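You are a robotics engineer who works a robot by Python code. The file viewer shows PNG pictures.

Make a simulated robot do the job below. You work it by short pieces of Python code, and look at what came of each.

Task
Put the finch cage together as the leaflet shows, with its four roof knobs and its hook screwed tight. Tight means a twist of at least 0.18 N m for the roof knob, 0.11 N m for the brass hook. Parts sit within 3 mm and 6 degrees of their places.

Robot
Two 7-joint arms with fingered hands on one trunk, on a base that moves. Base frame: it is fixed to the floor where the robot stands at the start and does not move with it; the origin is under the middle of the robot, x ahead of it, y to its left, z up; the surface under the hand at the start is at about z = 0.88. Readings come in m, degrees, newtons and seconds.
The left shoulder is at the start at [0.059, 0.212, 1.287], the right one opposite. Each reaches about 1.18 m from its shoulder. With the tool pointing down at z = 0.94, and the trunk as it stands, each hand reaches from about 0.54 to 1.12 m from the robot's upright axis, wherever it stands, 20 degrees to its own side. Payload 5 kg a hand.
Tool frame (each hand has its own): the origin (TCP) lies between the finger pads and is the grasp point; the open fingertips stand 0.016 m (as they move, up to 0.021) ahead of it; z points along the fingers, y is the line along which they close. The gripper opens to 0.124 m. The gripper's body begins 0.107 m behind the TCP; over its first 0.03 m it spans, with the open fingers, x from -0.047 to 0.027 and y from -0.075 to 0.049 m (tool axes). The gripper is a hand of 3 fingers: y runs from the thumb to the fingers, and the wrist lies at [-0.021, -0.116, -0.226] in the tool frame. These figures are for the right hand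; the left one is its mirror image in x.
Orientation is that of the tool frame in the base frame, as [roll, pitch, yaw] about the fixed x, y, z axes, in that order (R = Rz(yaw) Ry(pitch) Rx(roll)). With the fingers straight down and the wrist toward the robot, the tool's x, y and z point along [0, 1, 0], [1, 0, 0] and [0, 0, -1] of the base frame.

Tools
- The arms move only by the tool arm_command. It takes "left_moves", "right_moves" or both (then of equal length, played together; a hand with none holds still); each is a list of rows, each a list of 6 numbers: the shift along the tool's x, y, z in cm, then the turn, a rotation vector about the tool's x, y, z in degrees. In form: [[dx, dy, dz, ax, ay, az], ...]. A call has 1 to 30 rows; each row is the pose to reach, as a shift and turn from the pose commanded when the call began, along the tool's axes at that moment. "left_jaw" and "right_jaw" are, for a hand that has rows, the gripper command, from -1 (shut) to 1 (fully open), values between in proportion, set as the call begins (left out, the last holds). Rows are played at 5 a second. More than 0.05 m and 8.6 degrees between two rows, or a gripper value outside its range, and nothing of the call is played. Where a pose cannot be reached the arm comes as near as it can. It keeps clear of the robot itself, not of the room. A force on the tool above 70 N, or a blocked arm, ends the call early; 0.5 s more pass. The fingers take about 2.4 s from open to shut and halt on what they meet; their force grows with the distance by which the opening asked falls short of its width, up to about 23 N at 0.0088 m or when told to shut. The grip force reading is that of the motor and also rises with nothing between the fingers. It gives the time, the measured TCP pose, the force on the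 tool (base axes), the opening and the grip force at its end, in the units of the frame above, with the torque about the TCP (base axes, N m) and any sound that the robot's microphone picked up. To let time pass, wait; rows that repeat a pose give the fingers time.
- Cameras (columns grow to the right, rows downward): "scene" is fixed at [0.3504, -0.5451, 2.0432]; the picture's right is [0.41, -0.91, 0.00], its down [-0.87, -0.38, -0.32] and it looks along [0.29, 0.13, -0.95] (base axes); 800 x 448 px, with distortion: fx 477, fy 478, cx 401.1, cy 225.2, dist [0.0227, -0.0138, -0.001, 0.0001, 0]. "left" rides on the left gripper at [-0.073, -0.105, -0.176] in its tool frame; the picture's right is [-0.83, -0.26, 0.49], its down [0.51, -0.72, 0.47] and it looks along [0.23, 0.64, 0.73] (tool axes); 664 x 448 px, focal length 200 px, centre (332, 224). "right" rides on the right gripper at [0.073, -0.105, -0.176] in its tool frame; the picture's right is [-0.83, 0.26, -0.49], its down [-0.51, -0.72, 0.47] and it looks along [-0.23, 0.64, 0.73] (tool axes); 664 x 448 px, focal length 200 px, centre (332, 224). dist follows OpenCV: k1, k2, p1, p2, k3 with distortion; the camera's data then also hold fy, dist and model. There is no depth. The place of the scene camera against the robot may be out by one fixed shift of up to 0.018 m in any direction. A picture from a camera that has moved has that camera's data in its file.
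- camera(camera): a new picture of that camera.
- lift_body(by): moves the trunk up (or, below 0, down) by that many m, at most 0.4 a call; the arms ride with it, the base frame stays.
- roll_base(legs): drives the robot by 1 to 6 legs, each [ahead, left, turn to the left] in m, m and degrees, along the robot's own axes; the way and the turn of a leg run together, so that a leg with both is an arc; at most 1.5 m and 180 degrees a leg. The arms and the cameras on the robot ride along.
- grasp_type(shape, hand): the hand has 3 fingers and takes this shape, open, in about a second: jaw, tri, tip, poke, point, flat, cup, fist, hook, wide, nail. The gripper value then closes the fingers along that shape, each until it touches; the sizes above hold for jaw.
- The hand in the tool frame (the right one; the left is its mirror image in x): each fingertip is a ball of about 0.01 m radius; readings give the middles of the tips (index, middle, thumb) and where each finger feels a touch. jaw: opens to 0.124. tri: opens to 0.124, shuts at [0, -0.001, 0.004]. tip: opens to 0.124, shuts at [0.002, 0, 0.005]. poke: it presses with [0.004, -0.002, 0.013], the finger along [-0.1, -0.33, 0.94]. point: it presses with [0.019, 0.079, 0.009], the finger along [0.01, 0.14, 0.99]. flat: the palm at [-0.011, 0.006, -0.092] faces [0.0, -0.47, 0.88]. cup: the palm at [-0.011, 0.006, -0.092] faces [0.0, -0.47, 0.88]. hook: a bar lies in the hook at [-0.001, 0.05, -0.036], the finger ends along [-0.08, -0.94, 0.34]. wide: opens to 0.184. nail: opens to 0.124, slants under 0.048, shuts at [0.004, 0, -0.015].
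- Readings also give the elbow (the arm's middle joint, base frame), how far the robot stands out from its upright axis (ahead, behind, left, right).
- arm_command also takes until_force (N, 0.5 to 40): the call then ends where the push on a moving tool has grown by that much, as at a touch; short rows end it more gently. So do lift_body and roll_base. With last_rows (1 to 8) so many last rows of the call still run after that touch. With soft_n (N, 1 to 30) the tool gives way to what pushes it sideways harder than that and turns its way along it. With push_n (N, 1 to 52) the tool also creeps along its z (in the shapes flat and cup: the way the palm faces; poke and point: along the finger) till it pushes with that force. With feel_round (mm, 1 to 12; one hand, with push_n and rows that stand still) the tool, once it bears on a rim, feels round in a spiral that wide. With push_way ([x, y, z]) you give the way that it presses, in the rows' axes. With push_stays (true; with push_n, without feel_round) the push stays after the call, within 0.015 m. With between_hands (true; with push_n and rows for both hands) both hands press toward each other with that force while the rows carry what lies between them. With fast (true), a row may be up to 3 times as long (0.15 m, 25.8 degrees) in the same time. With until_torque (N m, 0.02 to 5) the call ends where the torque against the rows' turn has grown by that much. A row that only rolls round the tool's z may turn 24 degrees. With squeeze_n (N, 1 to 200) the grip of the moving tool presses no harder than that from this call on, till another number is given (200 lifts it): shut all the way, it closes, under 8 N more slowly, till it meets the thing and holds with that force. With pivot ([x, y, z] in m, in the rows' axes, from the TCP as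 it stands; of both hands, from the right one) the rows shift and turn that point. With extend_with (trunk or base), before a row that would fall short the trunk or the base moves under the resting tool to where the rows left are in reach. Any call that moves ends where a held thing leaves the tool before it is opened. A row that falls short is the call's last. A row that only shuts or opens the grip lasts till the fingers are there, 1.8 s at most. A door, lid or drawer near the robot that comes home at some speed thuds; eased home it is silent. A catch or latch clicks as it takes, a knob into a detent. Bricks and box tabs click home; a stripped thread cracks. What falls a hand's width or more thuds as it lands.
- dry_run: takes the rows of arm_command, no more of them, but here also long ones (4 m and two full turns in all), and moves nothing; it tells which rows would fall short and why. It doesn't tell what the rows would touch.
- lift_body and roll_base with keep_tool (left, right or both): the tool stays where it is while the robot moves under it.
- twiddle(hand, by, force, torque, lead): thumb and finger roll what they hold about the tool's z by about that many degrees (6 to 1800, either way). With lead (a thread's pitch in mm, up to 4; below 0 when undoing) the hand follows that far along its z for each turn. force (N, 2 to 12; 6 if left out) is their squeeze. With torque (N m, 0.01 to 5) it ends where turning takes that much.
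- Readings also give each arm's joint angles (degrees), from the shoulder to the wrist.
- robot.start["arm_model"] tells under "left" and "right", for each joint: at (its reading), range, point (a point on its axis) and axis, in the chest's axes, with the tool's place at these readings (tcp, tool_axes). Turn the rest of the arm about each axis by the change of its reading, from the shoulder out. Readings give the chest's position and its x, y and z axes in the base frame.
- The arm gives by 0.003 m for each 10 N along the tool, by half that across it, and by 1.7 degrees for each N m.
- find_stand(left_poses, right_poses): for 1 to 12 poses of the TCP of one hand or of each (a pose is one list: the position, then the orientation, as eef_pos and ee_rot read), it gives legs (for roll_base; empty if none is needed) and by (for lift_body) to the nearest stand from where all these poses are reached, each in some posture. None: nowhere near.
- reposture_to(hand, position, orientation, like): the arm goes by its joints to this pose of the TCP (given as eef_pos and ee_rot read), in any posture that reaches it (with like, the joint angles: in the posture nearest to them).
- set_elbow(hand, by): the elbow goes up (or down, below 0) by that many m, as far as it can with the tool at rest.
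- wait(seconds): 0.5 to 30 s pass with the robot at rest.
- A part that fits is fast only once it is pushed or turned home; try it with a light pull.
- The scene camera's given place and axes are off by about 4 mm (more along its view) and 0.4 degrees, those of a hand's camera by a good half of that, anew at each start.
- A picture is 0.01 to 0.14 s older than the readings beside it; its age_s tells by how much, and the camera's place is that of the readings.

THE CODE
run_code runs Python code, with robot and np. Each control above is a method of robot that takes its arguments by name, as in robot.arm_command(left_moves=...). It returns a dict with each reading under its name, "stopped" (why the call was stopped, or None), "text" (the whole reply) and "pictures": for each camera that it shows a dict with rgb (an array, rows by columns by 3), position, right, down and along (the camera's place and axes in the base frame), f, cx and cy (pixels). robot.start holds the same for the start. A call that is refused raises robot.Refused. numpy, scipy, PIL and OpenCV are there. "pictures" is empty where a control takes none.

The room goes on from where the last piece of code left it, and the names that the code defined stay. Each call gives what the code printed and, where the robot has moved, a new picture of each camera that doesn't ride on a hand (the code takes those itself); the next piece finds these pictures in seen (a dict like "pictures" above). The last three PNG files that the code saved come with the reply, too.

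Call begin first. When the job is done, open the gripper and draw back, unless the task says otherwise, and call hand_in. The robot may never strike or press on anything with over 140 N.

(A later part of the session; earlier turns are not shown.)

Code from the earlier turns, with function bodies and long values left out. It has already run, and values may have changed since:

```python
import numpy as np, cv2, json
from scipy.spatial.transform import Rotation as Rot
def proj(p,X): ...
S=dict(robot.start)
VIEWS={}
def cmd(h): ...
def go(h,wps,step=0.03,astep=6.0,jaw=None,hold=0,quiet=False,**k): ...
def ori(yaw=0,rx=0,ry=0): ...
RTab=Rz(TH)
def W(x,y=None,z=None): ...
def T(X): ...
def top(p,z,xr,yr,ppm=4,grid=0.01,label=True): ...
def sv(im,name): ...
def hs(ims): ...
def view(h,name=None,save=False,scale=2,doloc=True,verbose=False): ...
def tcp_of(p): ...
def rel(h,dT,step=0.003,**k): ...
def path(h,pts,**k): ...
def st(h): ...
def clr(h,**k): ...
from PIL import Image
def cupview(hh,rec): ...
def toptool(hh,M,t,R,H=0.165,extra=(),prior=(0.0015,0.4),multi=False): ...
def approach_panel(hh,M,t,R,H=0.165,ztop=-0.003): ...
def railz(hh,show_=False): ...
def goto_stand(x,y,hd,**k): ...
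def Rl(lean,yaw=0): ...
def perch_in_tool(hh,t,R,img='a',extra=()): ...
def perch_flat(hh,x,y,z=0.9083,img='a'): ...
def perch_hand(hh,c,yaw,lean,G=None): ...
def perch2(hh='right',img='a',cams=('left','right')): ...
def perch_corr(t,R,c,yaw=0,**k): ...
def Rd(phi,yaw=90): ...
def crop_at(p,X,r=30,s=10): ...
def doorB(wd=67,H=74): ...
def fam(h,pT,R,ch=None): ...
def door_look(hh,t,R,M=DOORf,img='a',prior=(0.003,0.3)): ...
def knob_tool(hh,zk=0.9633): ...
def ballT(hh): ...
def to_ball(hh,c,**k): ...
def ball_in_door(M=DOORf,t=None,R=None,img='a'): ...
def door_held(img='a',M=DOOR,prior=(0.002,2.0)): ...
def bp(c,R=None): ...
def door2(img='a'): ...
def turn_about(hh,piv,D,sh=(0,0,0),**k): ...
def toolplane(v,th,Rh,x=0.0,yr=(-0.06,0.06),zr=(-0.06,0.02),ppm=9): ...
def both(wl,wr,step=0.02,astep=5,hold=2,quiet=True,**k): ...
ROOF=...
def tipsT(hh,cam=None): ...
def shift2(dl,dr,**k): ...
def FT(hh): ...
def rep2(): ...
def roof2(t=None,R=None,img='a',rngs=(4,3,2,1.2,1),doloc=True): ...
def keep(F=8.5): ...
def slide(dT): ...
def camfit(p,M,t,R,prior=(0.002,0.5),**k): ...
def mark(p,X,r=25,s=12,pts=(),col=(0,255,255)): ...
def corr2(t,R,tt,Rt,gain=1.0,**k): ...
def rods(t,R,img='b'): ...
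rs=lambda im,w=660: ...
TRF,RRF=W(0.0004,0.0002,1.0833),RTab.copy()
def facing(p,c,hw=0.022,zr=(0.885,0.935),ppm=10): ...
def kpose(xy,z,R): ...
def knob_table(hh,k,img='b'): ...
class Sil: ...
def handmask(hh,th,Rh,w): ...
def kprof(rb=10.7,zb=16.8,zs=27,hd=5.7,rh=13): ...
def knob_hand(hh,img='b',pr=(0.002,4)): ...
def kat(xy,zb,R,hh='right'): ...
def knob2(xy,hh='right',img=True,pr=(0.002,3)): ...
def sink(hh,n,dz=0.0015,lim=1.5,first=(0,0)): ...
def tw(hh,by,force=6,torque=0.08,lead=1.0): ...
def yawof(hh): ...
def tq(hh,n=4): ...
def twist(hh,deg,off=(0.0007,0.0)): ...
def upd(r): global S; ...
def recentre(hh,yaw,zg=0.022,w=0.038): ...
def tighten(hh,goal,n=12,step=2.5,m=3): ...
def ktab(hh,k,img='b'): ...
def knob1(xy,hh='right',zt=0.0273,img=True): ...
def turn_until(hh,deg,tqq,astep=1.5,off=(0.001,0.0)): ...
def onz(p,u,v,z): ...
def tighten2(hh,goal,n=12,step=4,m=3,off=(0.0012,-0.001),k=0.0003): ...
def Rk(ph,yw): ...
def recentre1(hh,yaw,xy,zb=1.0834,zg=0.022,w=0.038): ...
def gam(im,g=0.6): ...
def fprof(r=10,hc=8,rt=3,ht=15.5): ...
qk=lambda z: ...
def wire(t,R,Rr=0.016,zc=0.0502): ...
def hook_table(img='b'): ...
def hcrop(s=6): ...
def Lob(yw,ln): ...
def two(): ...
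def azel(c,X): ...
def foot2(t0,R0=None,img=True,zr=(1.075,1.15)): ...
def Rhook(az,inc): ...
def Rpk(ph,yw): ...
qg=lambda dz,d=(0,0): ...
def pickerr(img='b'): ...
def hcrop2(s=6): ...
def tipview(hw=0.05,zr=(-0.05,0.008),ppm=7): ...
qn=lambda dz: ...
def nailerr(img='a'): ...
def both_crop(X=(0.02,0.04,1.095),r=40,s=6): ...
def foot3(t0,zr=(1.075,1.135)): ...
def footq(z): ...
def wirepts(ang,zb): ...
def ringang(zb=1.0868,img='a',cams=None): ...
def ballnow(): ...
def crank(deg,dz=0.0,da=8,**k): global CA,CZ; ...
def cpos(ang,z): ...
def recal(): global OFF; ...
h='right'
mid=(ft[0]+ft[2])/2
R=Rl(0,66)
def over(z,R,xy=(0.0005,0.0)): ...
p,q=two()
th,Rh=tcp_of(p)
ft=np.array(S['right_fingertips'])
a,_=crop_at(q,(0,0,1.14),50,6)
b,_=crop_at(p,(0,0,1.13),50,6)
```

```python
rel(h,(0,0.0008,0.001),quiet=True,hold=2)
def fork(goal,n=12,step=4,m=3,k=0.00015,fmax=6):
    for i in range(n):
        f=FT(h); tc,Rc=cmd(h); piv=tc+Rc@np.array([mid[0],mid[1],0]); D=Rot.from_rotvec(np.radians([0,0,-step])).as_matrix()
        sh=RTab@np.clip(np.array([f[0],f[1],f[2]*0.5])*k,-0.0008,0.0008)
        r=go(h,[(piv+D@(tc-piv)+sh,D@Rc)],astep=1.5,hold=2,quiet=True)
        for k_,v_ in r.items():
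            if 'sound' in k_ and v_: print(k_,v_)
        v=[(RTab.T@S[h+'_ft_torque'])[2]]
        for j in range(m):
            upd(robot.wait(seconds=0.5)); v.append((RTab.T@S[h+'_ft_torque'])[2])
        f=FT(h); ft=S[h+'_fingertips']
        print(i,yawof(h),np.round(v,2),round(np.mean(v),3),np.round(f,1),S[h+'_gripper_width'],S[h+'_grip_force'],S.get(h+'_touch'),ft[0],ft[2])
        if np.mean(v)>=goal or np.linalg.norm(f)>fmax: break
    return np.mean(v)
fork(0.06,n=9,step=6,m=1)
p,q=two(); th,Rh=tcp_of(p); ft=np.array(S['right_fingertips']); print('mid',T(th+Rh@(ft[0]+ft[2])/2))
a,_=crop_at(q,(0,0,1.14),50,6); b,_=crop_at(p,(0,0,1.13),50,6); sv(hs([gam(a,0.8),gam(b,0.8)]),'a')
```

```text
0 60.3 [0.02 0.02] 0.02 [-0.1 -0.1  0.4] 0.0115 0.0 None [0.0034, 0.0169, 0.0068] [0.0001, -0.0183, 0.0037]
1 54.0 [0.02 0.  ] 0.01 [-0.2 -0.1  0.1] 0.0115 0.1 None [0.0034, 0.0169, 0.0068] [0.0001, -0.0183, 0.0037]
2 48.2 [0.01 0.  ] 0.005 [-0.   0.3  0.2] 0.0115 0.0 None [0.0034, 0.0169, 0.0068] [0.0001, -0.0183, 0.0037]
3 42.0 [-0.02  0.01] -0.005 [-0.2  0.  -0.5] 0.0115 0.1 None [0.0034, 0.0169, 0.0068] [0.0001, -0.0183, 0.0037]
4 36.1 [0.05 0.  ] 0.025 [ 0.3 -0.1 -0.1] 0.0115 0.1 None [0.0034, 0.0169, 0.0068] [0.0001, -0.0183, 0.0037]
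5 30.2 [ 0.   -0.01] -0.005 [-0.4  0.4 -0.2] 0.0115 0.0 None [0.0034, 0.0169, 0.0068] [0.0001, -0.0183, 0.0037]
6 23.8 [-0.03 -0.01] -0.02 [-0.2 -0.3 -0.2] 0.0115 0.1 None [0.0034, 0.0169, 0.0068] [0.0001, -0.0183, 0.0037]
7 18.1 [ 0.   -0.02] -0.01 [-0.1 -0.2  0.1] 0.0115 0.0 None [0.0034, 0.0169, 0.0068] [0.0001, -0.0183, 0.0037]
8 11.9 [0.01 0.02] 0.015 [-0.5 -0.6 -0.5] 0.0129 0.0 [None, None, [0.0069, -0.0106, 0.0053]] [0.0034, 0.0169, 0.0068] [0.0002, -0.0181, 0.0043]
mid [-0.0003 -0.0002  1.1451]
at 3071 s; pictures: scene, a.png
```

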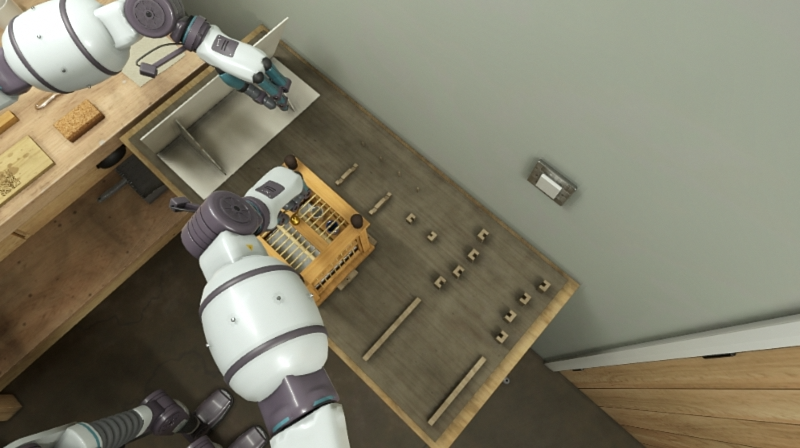

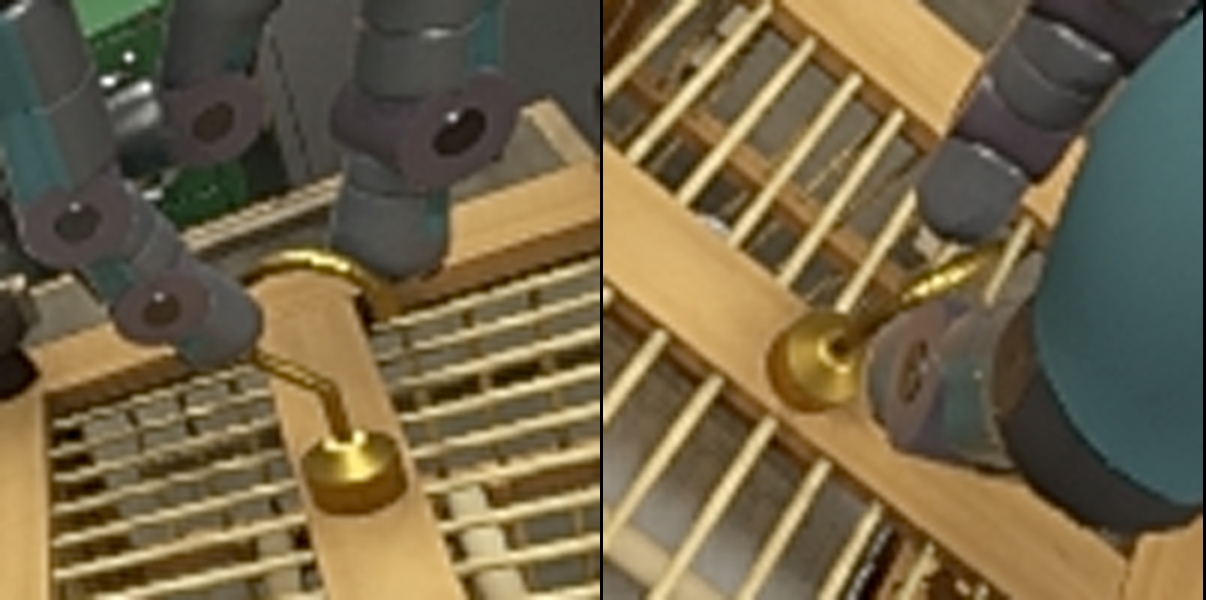

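```python
print('left cam',T(q['position']),'right cam',T(p['position']))
fork(0.12,n=6,step=4,m=2)
p,q=two(); th,Rh=tcp_of(p); ft=np.array(S['right_fingertips']); print('mid',T(th+Rh@(ft[0]+ft[2])/2)); print('left cam',T(q['position']),'right cam',T(p['position'])); clr(h); st(h)
a,_=crop_at(q,(0,0,1.14),50,6); b,_=crop_at(p,(0,0,1.13),50,6); sv(hs([gam(a,0.8),gam(b,0.8)]),'a')
```

```text
left cam [0.0027 0.286  1.3165] right cam [-0.117   0.0481  1.3244]
0 8.4 [0.06 0.05 0.03] 0.047 [-0.9  0.6  0. ] 0.0138 0.8 [[-0.0045, 0.0116, 0.0043], None, [0.0051, -0.0109, 0.0042]] [0.0035, 0.0151, 0.0048] [-0.0002, -0.0167, 0.0029]
1 4.0 [0.08 0.05 0.05] 0.06 [0.2 2.1 0.5] 0.0129 0.4 [[-0.0039, 0.012, 0.0057], None, [0.0062, -0.0111, 0.0056]] [0.0028, 0.0171, 0.0045] [-0.002, -0.0177, 0.0042]
2 0.2 [0.06 0.06 0.08] 0.067 [ 0.4  1.4 -0.2] 0.0129 0.4 [[-0.0038, 0.0124, 0.0055], None, [0.0049, -0.0121, 0.0049]] [0.0028, 0.0171, 0.0045] [-0.002, -0.0177, 0.0042]
3 -3.7 [0.13 0.08 0.07] 0.093 [0.5 0.6 0.3] 0.0129 0.6 [[-0.0038, 0.0132, 0.0055], None, [0.0032, -0.0132, 0.0056]] [0.0028, 0.0171, 0.0045] [-0.0022, -0.0186, 0.0038]
4 -7.8 [0.12 0.12 0.14] 0.127 [-0.7  1.   1.8] 0.013 0.4 [[-0.0049, 0.0127, 0.006], None, [0.0038, -0.0138, 0.0053]] [0.0028, 0.0171, 0.0045] [-0.0031, -0.0188, 0.0038]
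mid [-0.0001 -0.0009  1.146 ]
left cam [0.0025 0.2862 1.3166] right cam [-0.0928  0.0856  1.3242]
  clear right [(0.133, 'palm', 'knobFR'), (0.137, 'palm', 'roof'), (0.144, 'palm', 'knobFL')] camself 0.16
right [ 0.0024 -0.0007  1.15  ] elbow [-0.26 -0.42  1.43] [105.6, 31.5, -99.5, 108.1, 57.2, -80.5, 89.7] w 0.013
at 3083 s; pictures: scene, a.png
```

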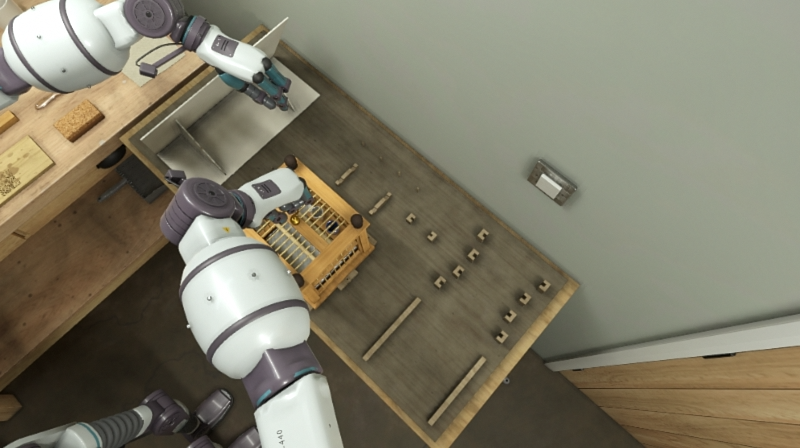

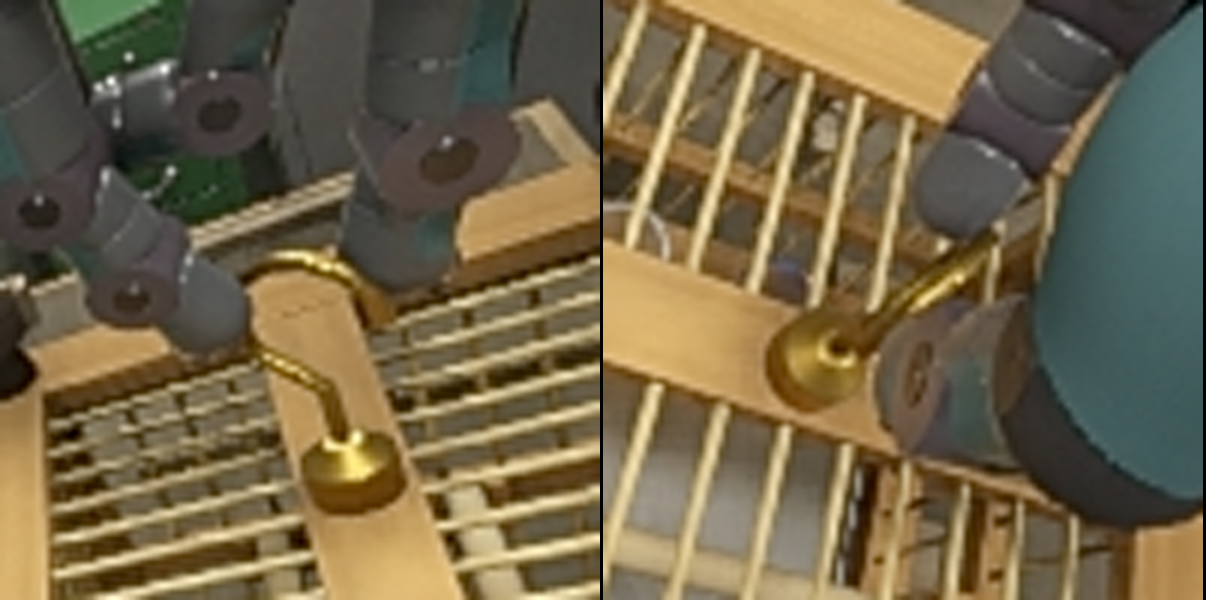

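```python
print(tq(h,8)); ringang(1.084,cams=(p,q))
print([j['range'] for j in robot.start['arm_model']['right']['joints']] if 'joints' in robot.start['arm_model']['right'] else robot.start['arm_model']['right'])
fork(0.148,n=2,step=3,m=5)
p,q=two(); ringang(1.084,cams=(p,q),img='b'); st(h)
```

```text
(array([ 0.016, -0.009,  0.111]), array([-0.3,  1.3,  2.2]))
ring heading 322 score 0.53 median 0.19
{'at': [8.09, 62.41, 49.91, 132.74, 74.31, -97.68, 20.14], 'range': [[-66.0, 170.0], [-23.0, 147.0], [-147.0, 147.0], [2.0, 144.0], [-164.0, 164.0], [-115.0, 115.0], [-172.0, 172.0]], 'point': [[0.02, -0.128, 0.0], [0.02, -0.2117, 0.0], [0.0293, -0.3389, -0.0658], [0.0707, -0.6485, -0.192], [0.1356, -0.6322, -0.0625], [0.2419, -0.5298, 0.199], [0.2894, -0.5298, 0.1713]], 'axis': [[0.0, -1.0, 0.0], [-0.99, 0.0, -0.1408], [0.0652, -0.8863, -0.4585], [-0.8377, -0.2983, 0.4574], [0.3539, 0.3413, 0.8708], [0.1738, -0.9388, 0.2973], [0.8634, 0.0001, -0.5045]], 'slides': [False, False, False, False, False, False, False], 'tcp': [0.4357, -0.5084, 0.0357], 'tool_axes': [[-0.0001, 1.0, 0.0], [0.9225, 0.0, 0.3859], [0.3859, 0.0, -0.9225]]}
0 -10.7 [0.14 0.11 0.11 0.1  0.1  0.14] 0.117 [0.7 0.8 2.3] 0.013 1.0 [[-0.0045, 0.0129, 0.0061], None, [0.0041, -0.0147, 0.0052]] [0.0028, 0.0171, 0.0045] [-0.0031, -0.0188, 0.0038]
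1 -13.5 [0.14 0.15 0.1  0.1  0.13 0.11] 0.122 [0.6 0.6 1.2] 0.0129 1.1 [[-0.0044, 0.0126, 0.006], None, [0.003, -0.0139, 0.0056]] [0.0028, 0.0171, 0.0045] [-0.0044, -0.0188, 0.0034]
ring heading 318 score 0.5 median 0.19
right [ 0.0013 -0.0004  1.149 ] elbow [-0.25 -0.41  1.43] [105.5, 30.1, -99.2, 107.6, 57.4, -84.5, 94.8] w 0.0129
at 3094 s; pictures: scene, a.png, b.png
```

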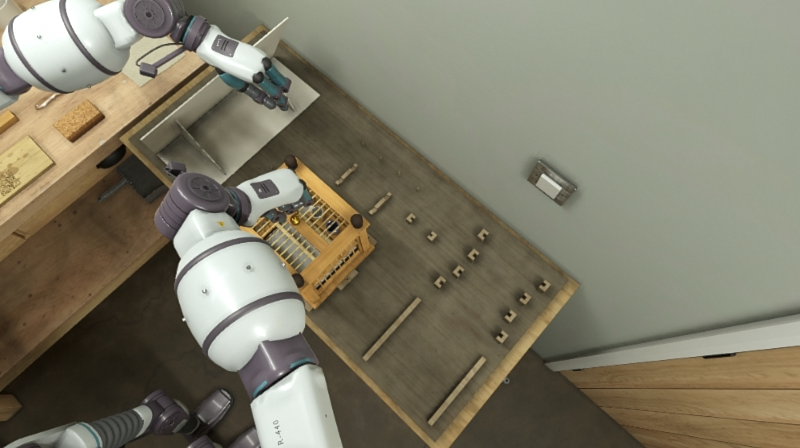

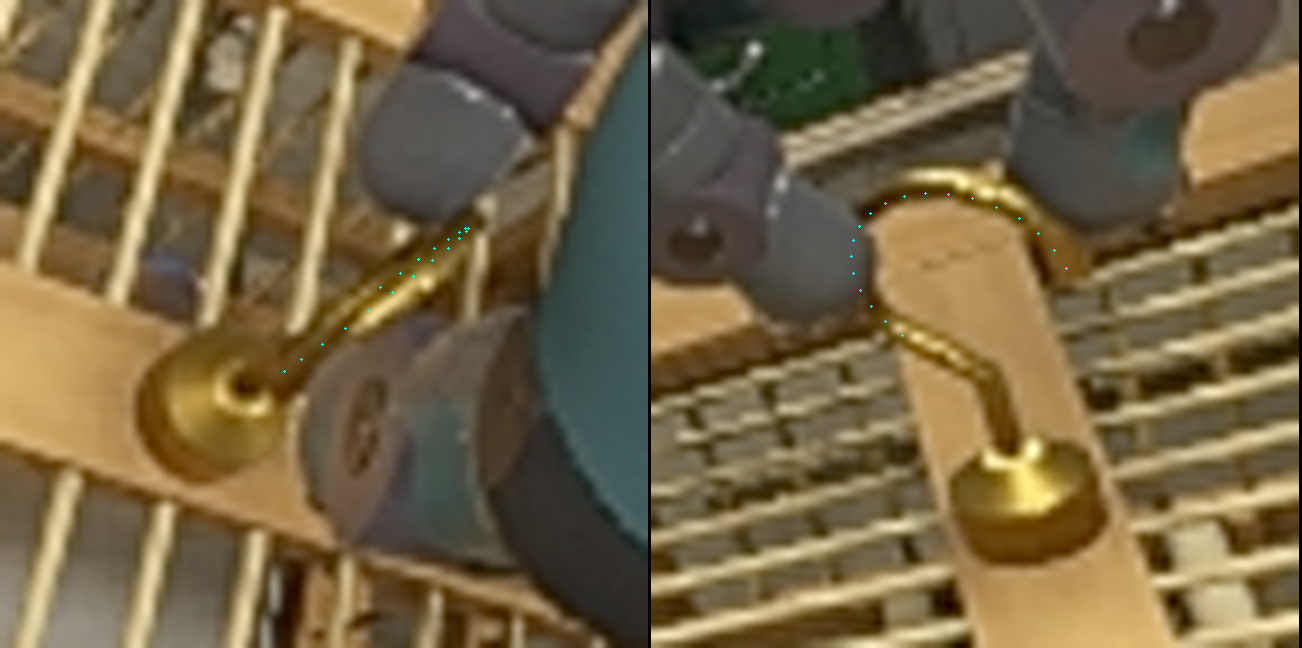

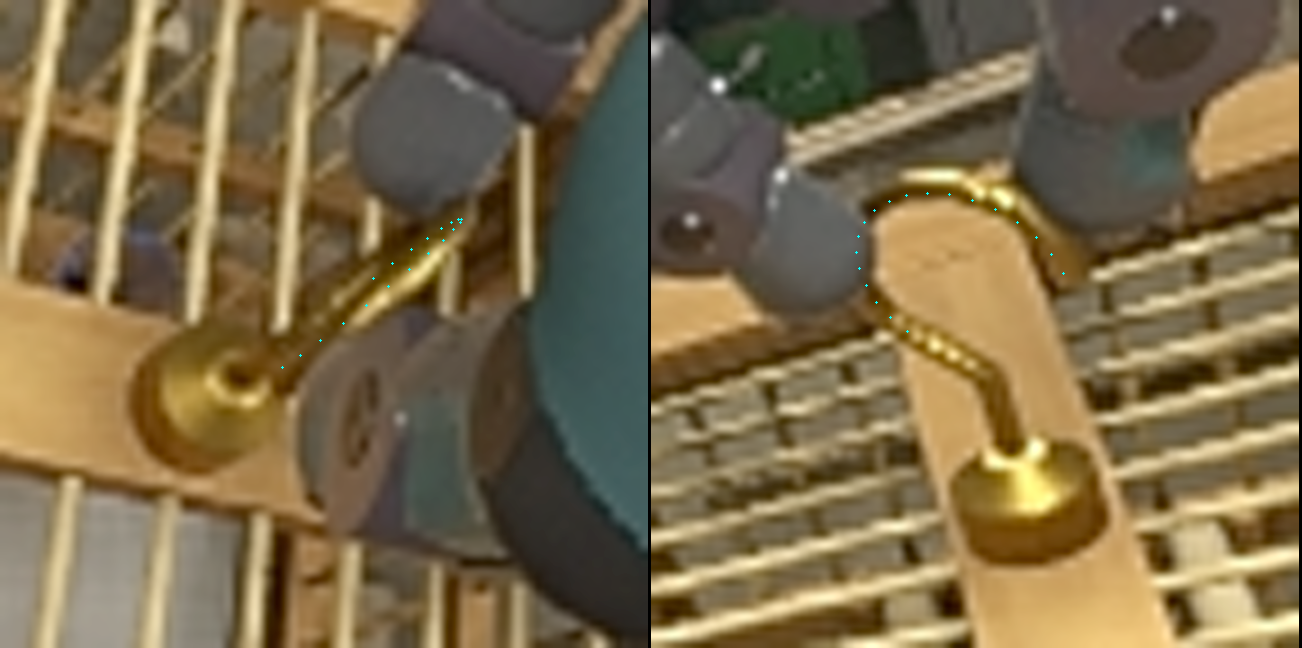

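```python
fork(0.150,n=5,step=3,m=5)
print(tq(h,8))
p,q=two(); ringang(1.084,cams=(p,q),img='b'); st(h); clr(h)
```

```text
0 -16.6 [0.15 0.16 0.15 0.13 0.11 0.14] 0.14 [1.6 1.2 1. ] 0.013 0.6 [[-0.0038, 0.0138, 0.006], None, [0.0032, -0.0127, 0.006]] [0.0018, 0.0175, 0.005] [-0.0044, -0.0188, 0.0034]
1 -19.8 [0.15 0.14 0.13 0.16 0.15 0.15] 0.147 [2.3 2.  1.4] 0.013 0.1 [[-0.0037, 0.0133, 0.0075], None, [0.0033, -0.0143, 0.0057]] [0.0026, 0.0179, 0.0065] [-0.0044, -0.0188, 0.0034]
2 -22.8 [0.15 0.15 0.16 0.16 0.17 0.22] 0.168 [2.6 1.7 1.3] 0.013 0.5 [[-0.0039, 0.0134, 0.0074], None, [0.0026, -0.0141, 0.006]] [0.0026, 0.0179, 0.0065] [-0.0044, -0.0188, 0.0034]
(array([ 0.011, -0.023,  0.161]), array([2.6, 1.4, 1.3]))
ring heading 314 score 0.53 median 0.21
right [0.0006 0.001  1.1506] elbow [-0.24 -0.4   1.43] [105.9, 27.8, -99.4, 106.2, 58.8, -90.3, 102.9] w 0.013
  clear right [(0.135, 'palm', 'knobFR'), (0.14, 'palm', 'roof'), (0.149, 'palm', 'knobFL')] camself 0.159
at 3108 s; pictures: scene, b.png
```

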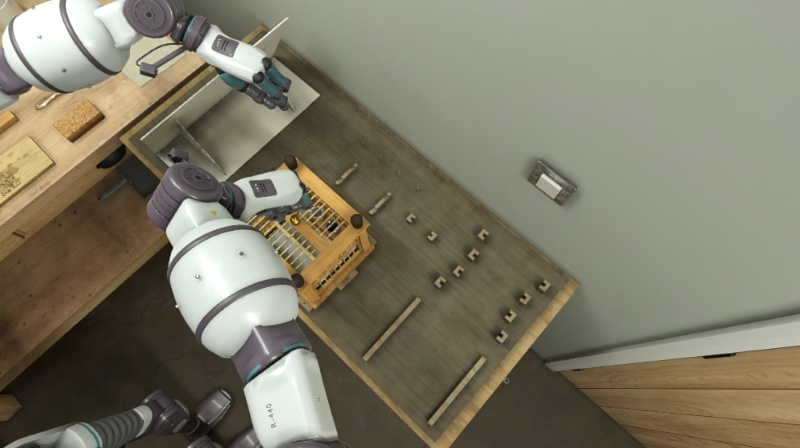

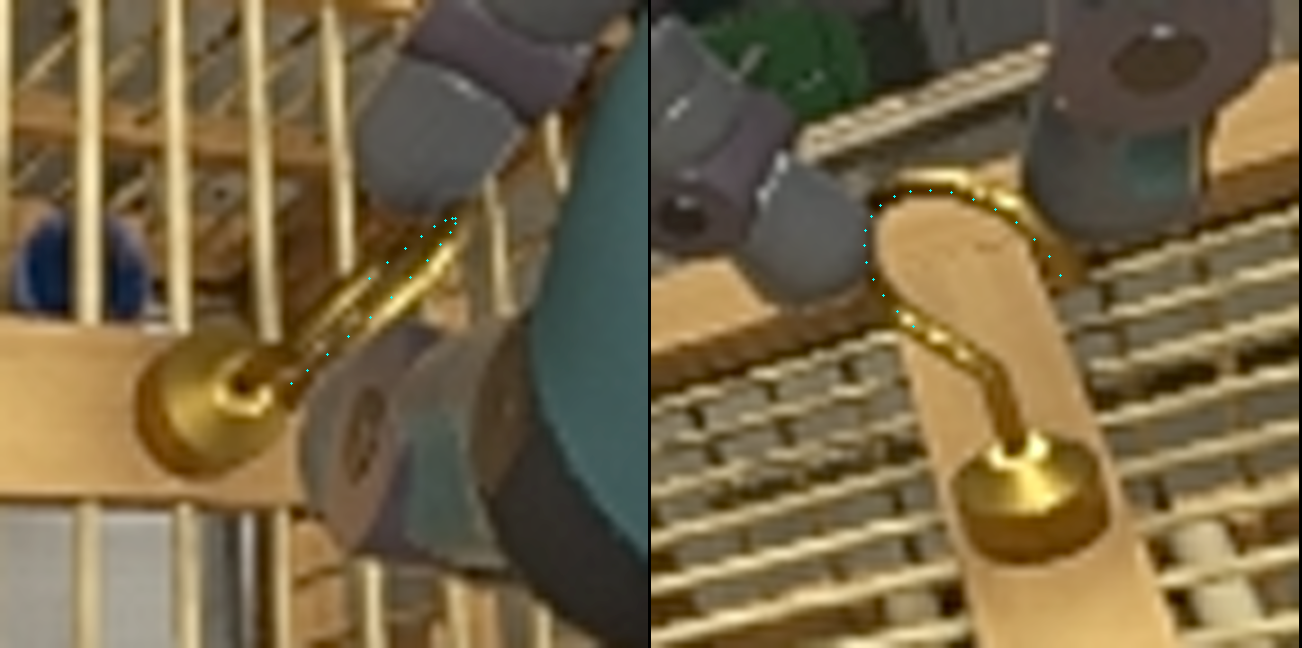

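```python
def back(deg):
    tc,Rc=cmd(h); piv=tc+Rc@np.array([mid[0],mid[1],0]); D=Rot.from_rotvec(np.radians([0,0,deg])).as_matrix()
    return go(h,[(piv+D@(tc-piv),D@Rc)],astep=2,hold=2,quiet=True)
back(20); print(yawof(h),tq(h,3),S.get('right_touch'))
back(25); print(yawof(h),tq(h,6),S.get('right_touch'))
p,q=two(); th,Rh=tcp_of(p); ft=np.array(S['right_fingertips']); print('mid',T(th+Rh@(ft[0]+ft[2])/2)); ringang(1.084,cams=(p,q),img='b')
```

```text
-3.0 (array([-0.007,  0.001,  0.033]), array([-1.4, -1.4,  0.4])) [None, None, [0.0069, -0.0111, 0.0035]]
21.9 (array([-0.011, -0.004, -0.008]), array([-0. , -0.1, -0. ])) None
mid [0.001  0.0009 1.1457]
ring heading 142 score 0.38 median 0.16
at 3119 s; pictures: scene, b.png
```

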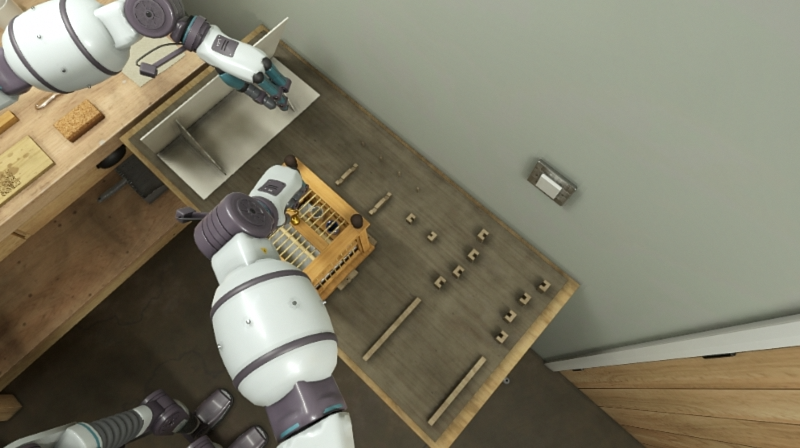

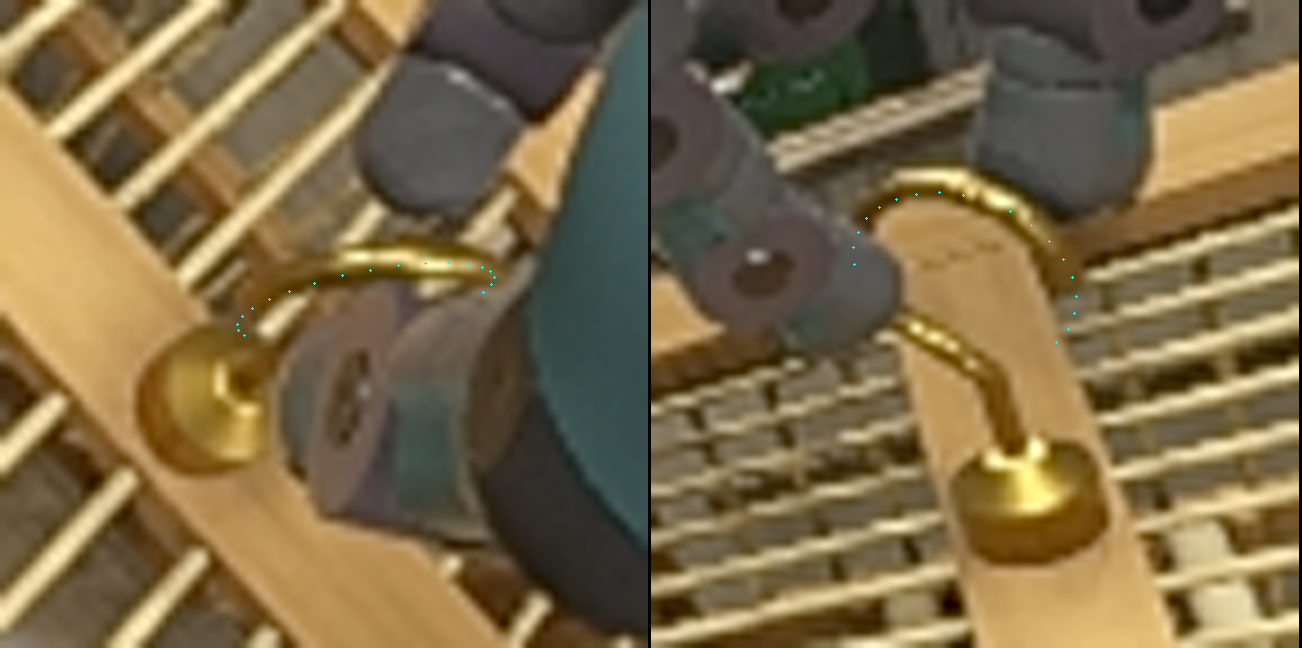

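```python
back(22); print(yawof(h),tq(h,2),S.get('right_touch'))
rel(h,(0,0,0.04),step=0.005,quiet=True,hold=2,until_force=2.5)
R=Rl(0,45); path(h,[((0.02,-0.02,1.21),R)],step=0.015)
p,q=two(); ringang(1.084,cams=(p,q),img='b'); VIEWS['hk1']=(p,q)
```

```text
43.7 (array([0.019, 0.006, 0.   ]), array([-0.1, -0. ,  0.3])) None
ring heading 316 score 0.62 median 0.29
at 3126 s; pictures: scene, b.png
```

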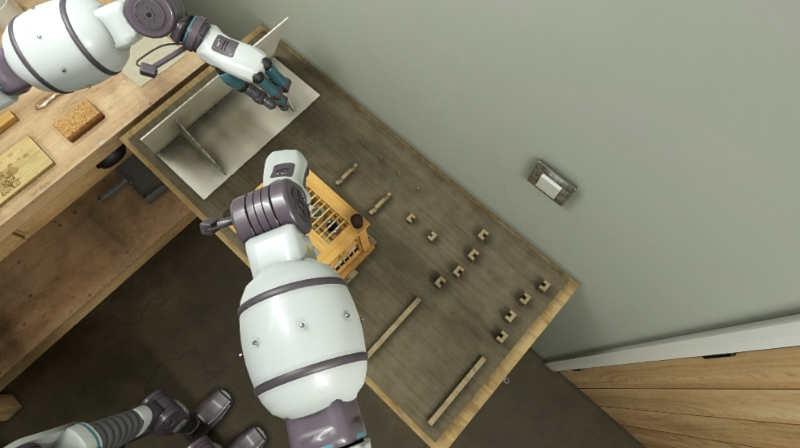

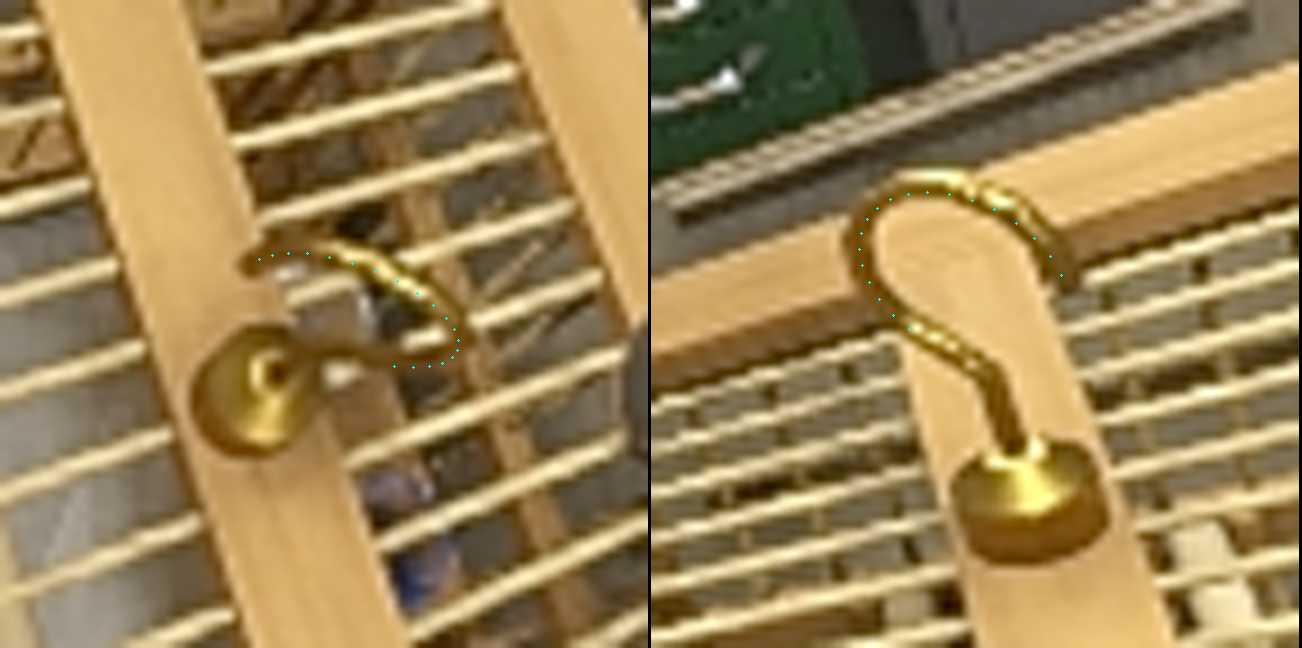

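```python
ims=[np.array(Image.open(f'leaf{a}.png').convert('RGB')) for a in ['01','02','10','11','12','20','21','22','30','31','32']]
print([i.shape for i in ims])
ims=[cv2.resize(i,(500,int(500*ims[0].shape[0]/ims[0].shape[1]))) for i in ims]; ims=[np.zeros_like(ims[0])]+ims
sv(np.vstack([np.hstack(ims[0:3]),np.hstack(ims[3:6])]),'a'); sv(np.vstack([np.hstack(ims[6:9]),np.hstack(ims[9:12])]),'b')
for n in ['CUP','CUPT','PE','TF','KN','B0','RECL','RECR','TR0','TR1','BLUE','WHITE','PERCH','GP','LOBS']:
    v=globals()[n]; s=repr(v); print(n,type(v).__name__,s[:300])
```

```text
[(873, 1016, 3), (873, 1016, 3), (872, 1016, 3), (873, 1016, 3), (873, 1016, 3), (872, 1017, 3), (873, 1017, 3), (873, 1017, 3), (872, 1016, 3), (873, 1016, 3), (873, 1016, 3)]
CUP Rev <Rev object at 0x7f36ba6f98c0>
CUPT Rev <Rev object at 0x7f36ba6f9ae0>
PE dict {'far': (array([ 0.7576, -0.261 ,  0.9079]), array([[ 0.9485, -0.0058,  0.3167],
       [-0.3167, -0.0037,  0.9485],
       [-0.0043, -1.    , -0.0053]])), 'near': (array([ 0.7157, -0.2453,  0.9073]), array([[ 0.9491,  0.0071,  0.3149],
       [-0.3149,  0.007 ,  0.9491],
       [ 0.0045, -1.    ,  
TF ndarray array([ 0.4682, -0.1726,  0.9072])
KN ndarray array([-0.012,  0.   ,  0.071])
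B0 ndarray array([ 0.0003, -0.0003,  0.0044])
RECL ndarray array([0.0603, 0.0255, 0.9515])
RECR ndarray array([ 0.0603, -0.0263,  0.9515])
TR0 tuple (array([ 0.8154, -0.0721,  0.8944]), array([[ 0.3169, -0.9485,  0.005 ],
       [ 0.9484,  0.3168, -0.0085],
       [ 0.0064,  0.0075,  1.    ]]))
TR1 tuple (array([ 0.8157, -0.0683,  0.8845]), array([[ 0.3305, -0.9433,  0.0292],
       [ 0.9437,  0.3298, -0.027 ],
       [ 0.0158,  0.0365,  0.9992]]))
BLUE ndarray array([-0.086 ,  0.1643,  0.9233])
WHITE ndarray array([0.1556, 0.5212, 0.9233])
PERCH Rev <Rev object at 0x7f36ba75f750>
GP ndarray array([ 0.0076, -0.0163,  1.0935])
LOBS tuple (array([0.1044, 0.1784, 1.1621]), array([[ 0.9935,  0.1136,  0.    ],
       [ 0.1136, -0.9935, -0.    ],
       [ 0.    ,  0.    , -1.    ]]))
at 3126 s; pictures: a.png, b.png
```

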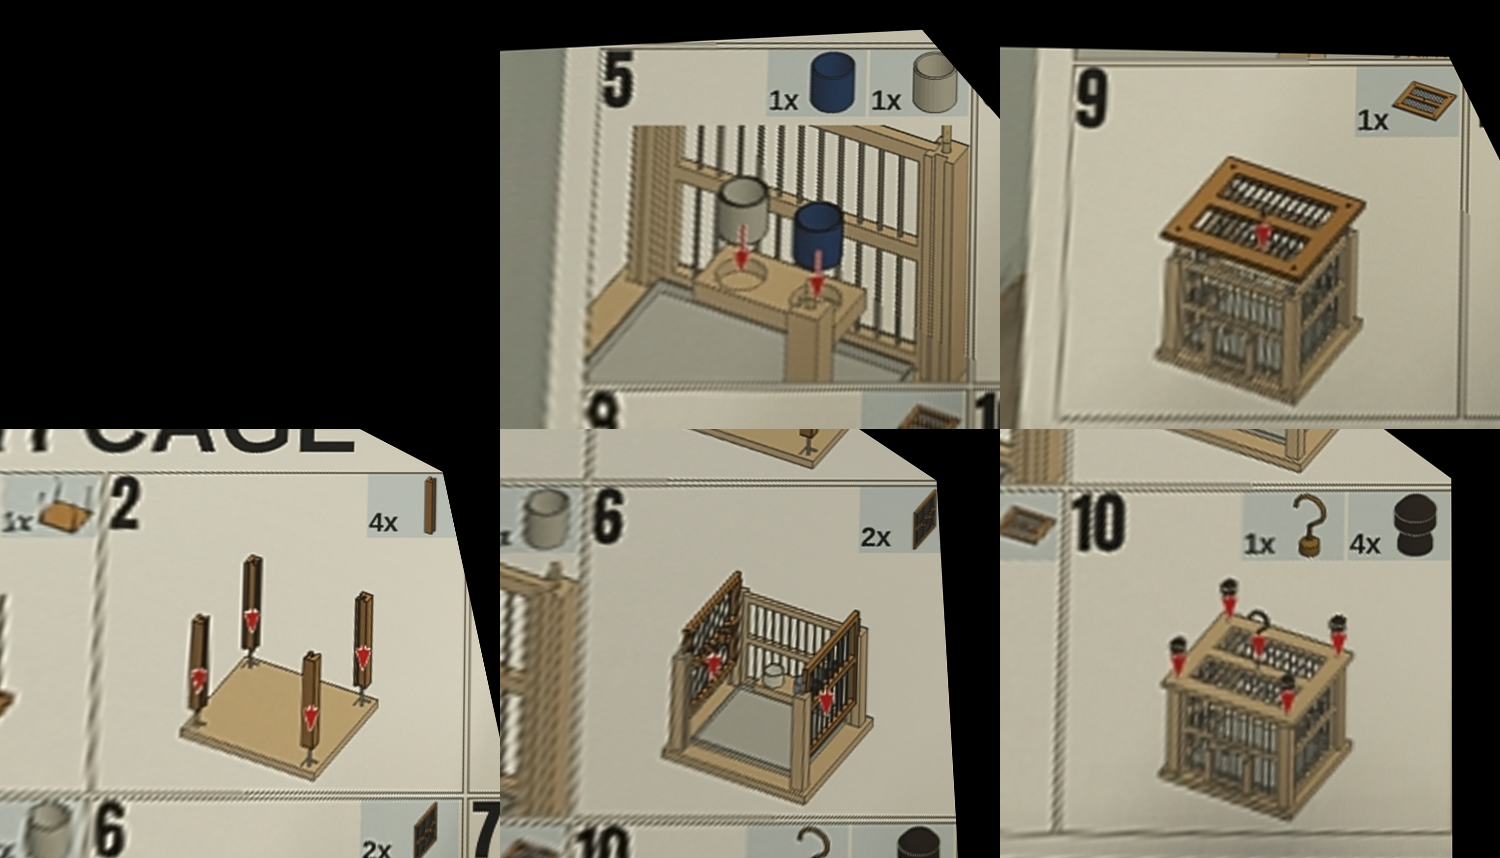

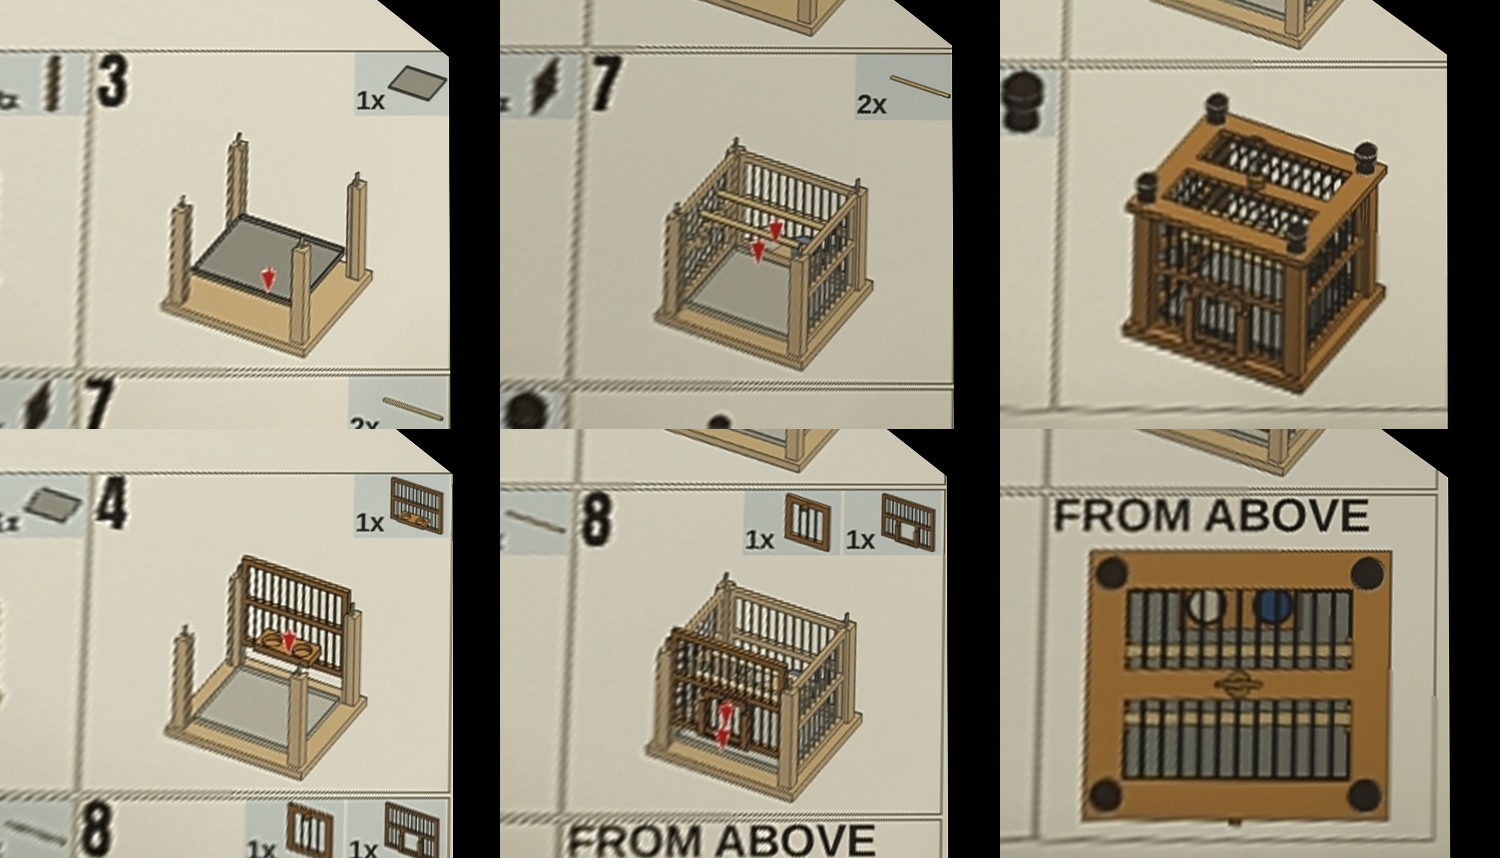

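```python
p,q=two()
def bigcrop(p,X,r,s): 
    u,v=proj(p,W(X)[None])[0]; u=int(u);v=int(v)
    im=np.pad(p['rgb'],((r,r),(r,r),(0,0)))[v:v+2*r,u:u+2*r]
    return gam(cv2.resize(im,None,fx=s,fy=s,interpolation=cv2.INTER_CUBIC),0.8)
sv(bigcrop(p,(0,0,1.03),130,4),'a'); sv(bigcrop(q,(0,0.03,1.03),150,4),'b')
```

```text
at 3126 s; pictures: a.png, b.png
```

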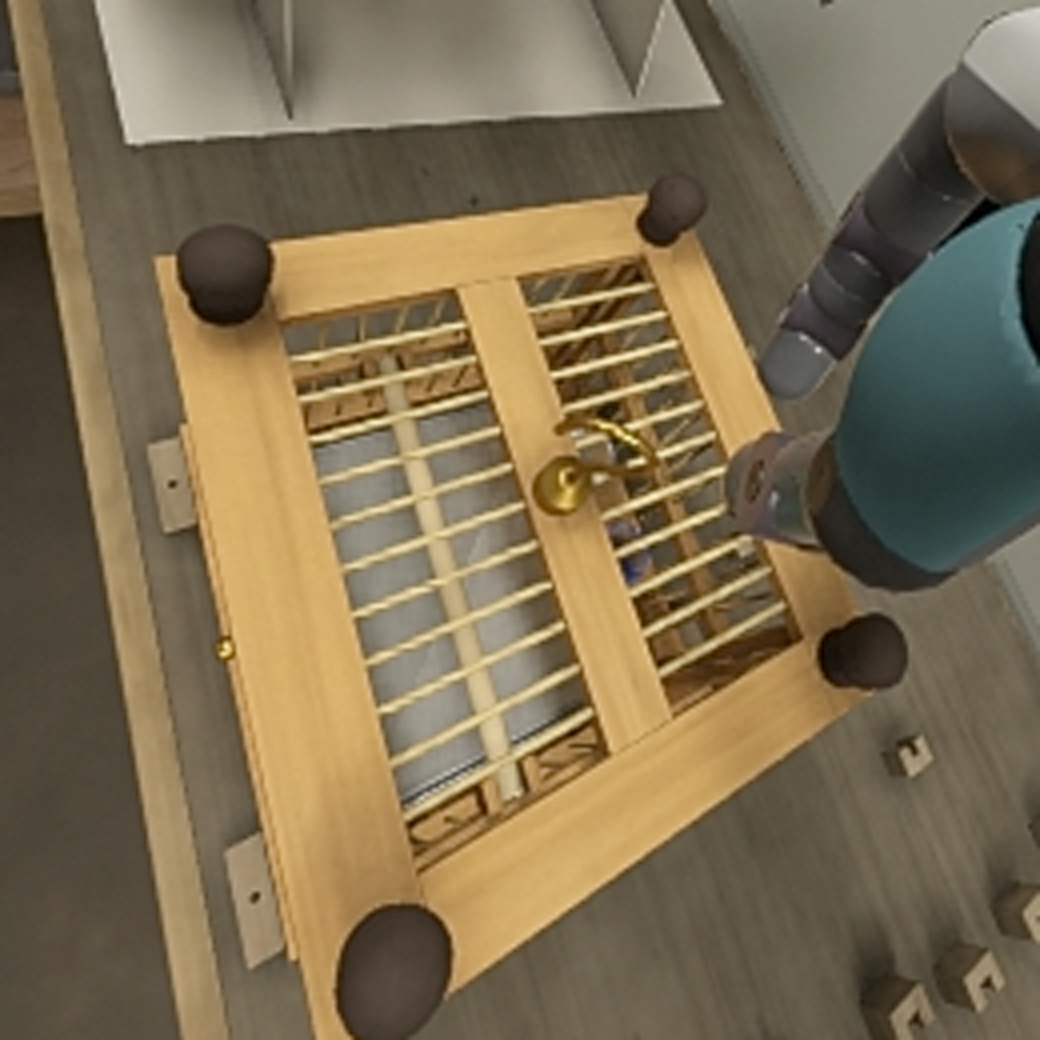

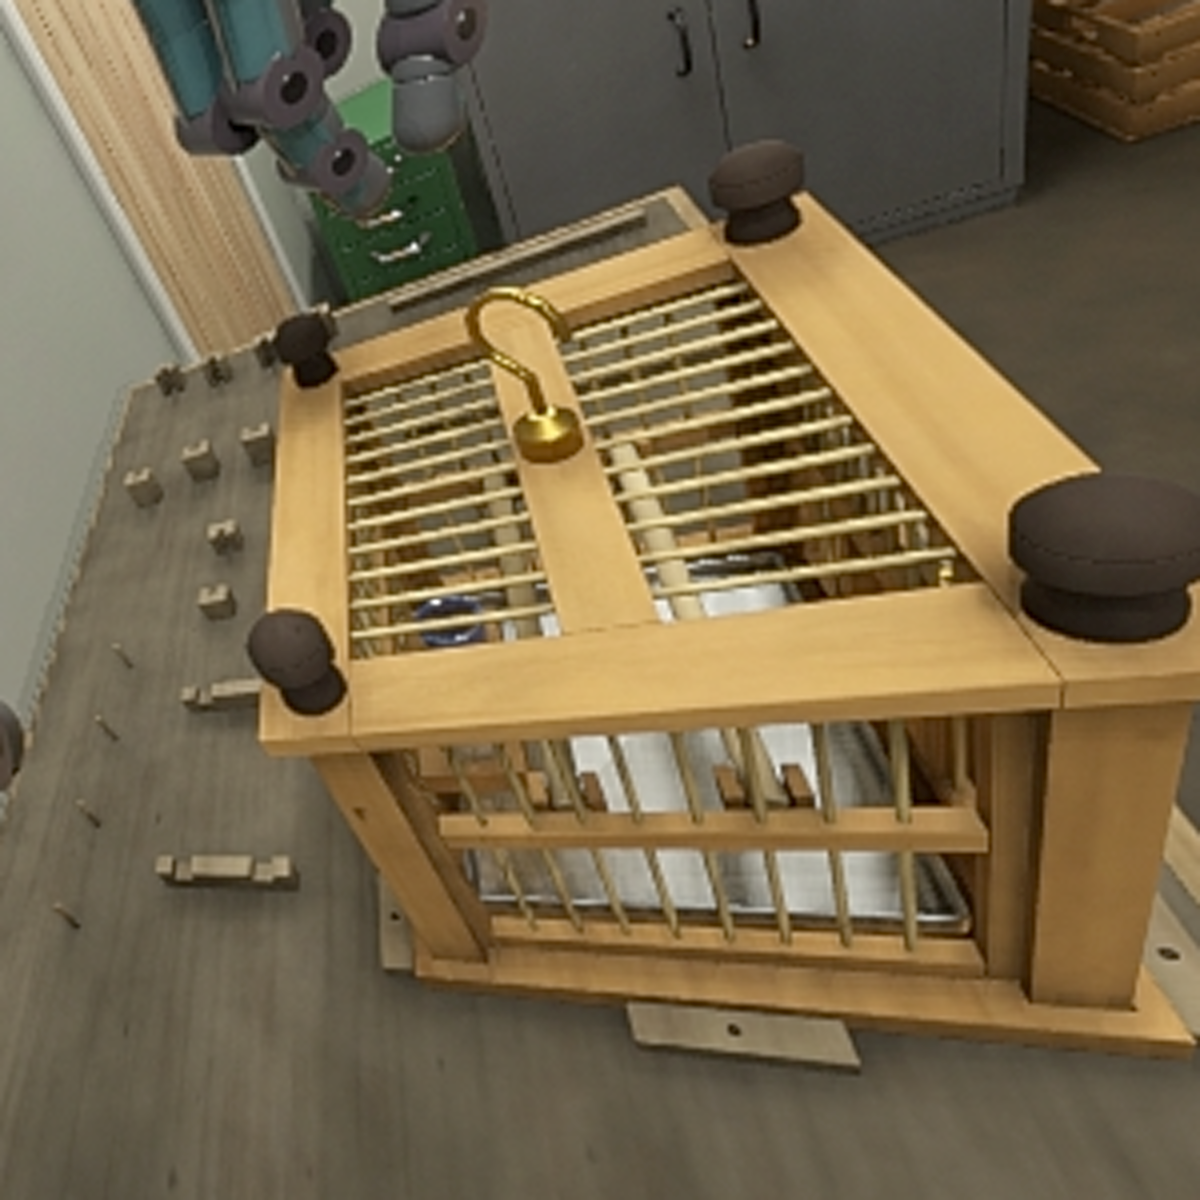

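```python
path('left',[((0.12,0.19,1.25),Lob(-62,12)),((0.05,0.24,1.29),ori(-55))],step=0.02); clr('left')
path('left',[((-0.12,0.48,1.31),ori(-20))],step=0.025); clr('left')
R=Rl(0,45); path(h,[((0.14,0.04,1.21),R)],step=0.02); clr(h)
p=camfit(view('right'),ROOF,TRF,RRF); VIEWS['fin_top']=p; print(T(p['position']), T(view('right')['position']))
sv(bigcrop(p,(0,0,1.03),120,4),'a')
sv(hs([gam(top(p,0.975,(-0.1,0.1),(-0.11,0.11),3.5,None),0.7),gam(top(p,0.915,(-0.1,0.1),(-0.11,0.11),3.5,None),0.7)]),'b')
```

```text
clear left [(0.231, 'palm', 'leaflet'), (0.256, 'fore', 'leaflet'), (0.261, 'wrist', 'leaflet')] camself 0.056
  clear left [(0.251, 'palm', 'leaflet'), (0.319, 'palm', 'gusset'), (0.34, 'wrist', 'leaflet')] camself 0.09
  clear right [(0.179, 'palm', 'knobFL'), (np.float64(0.182), 'palm', 'wall'), (0.202, 'palm', 'postFL')] camself 0.1
[0.0117 0.0188 1.3849] [0.0116 0.0197 1.3835]
at 3135 s; pictures: scene, a.png, b.png
```

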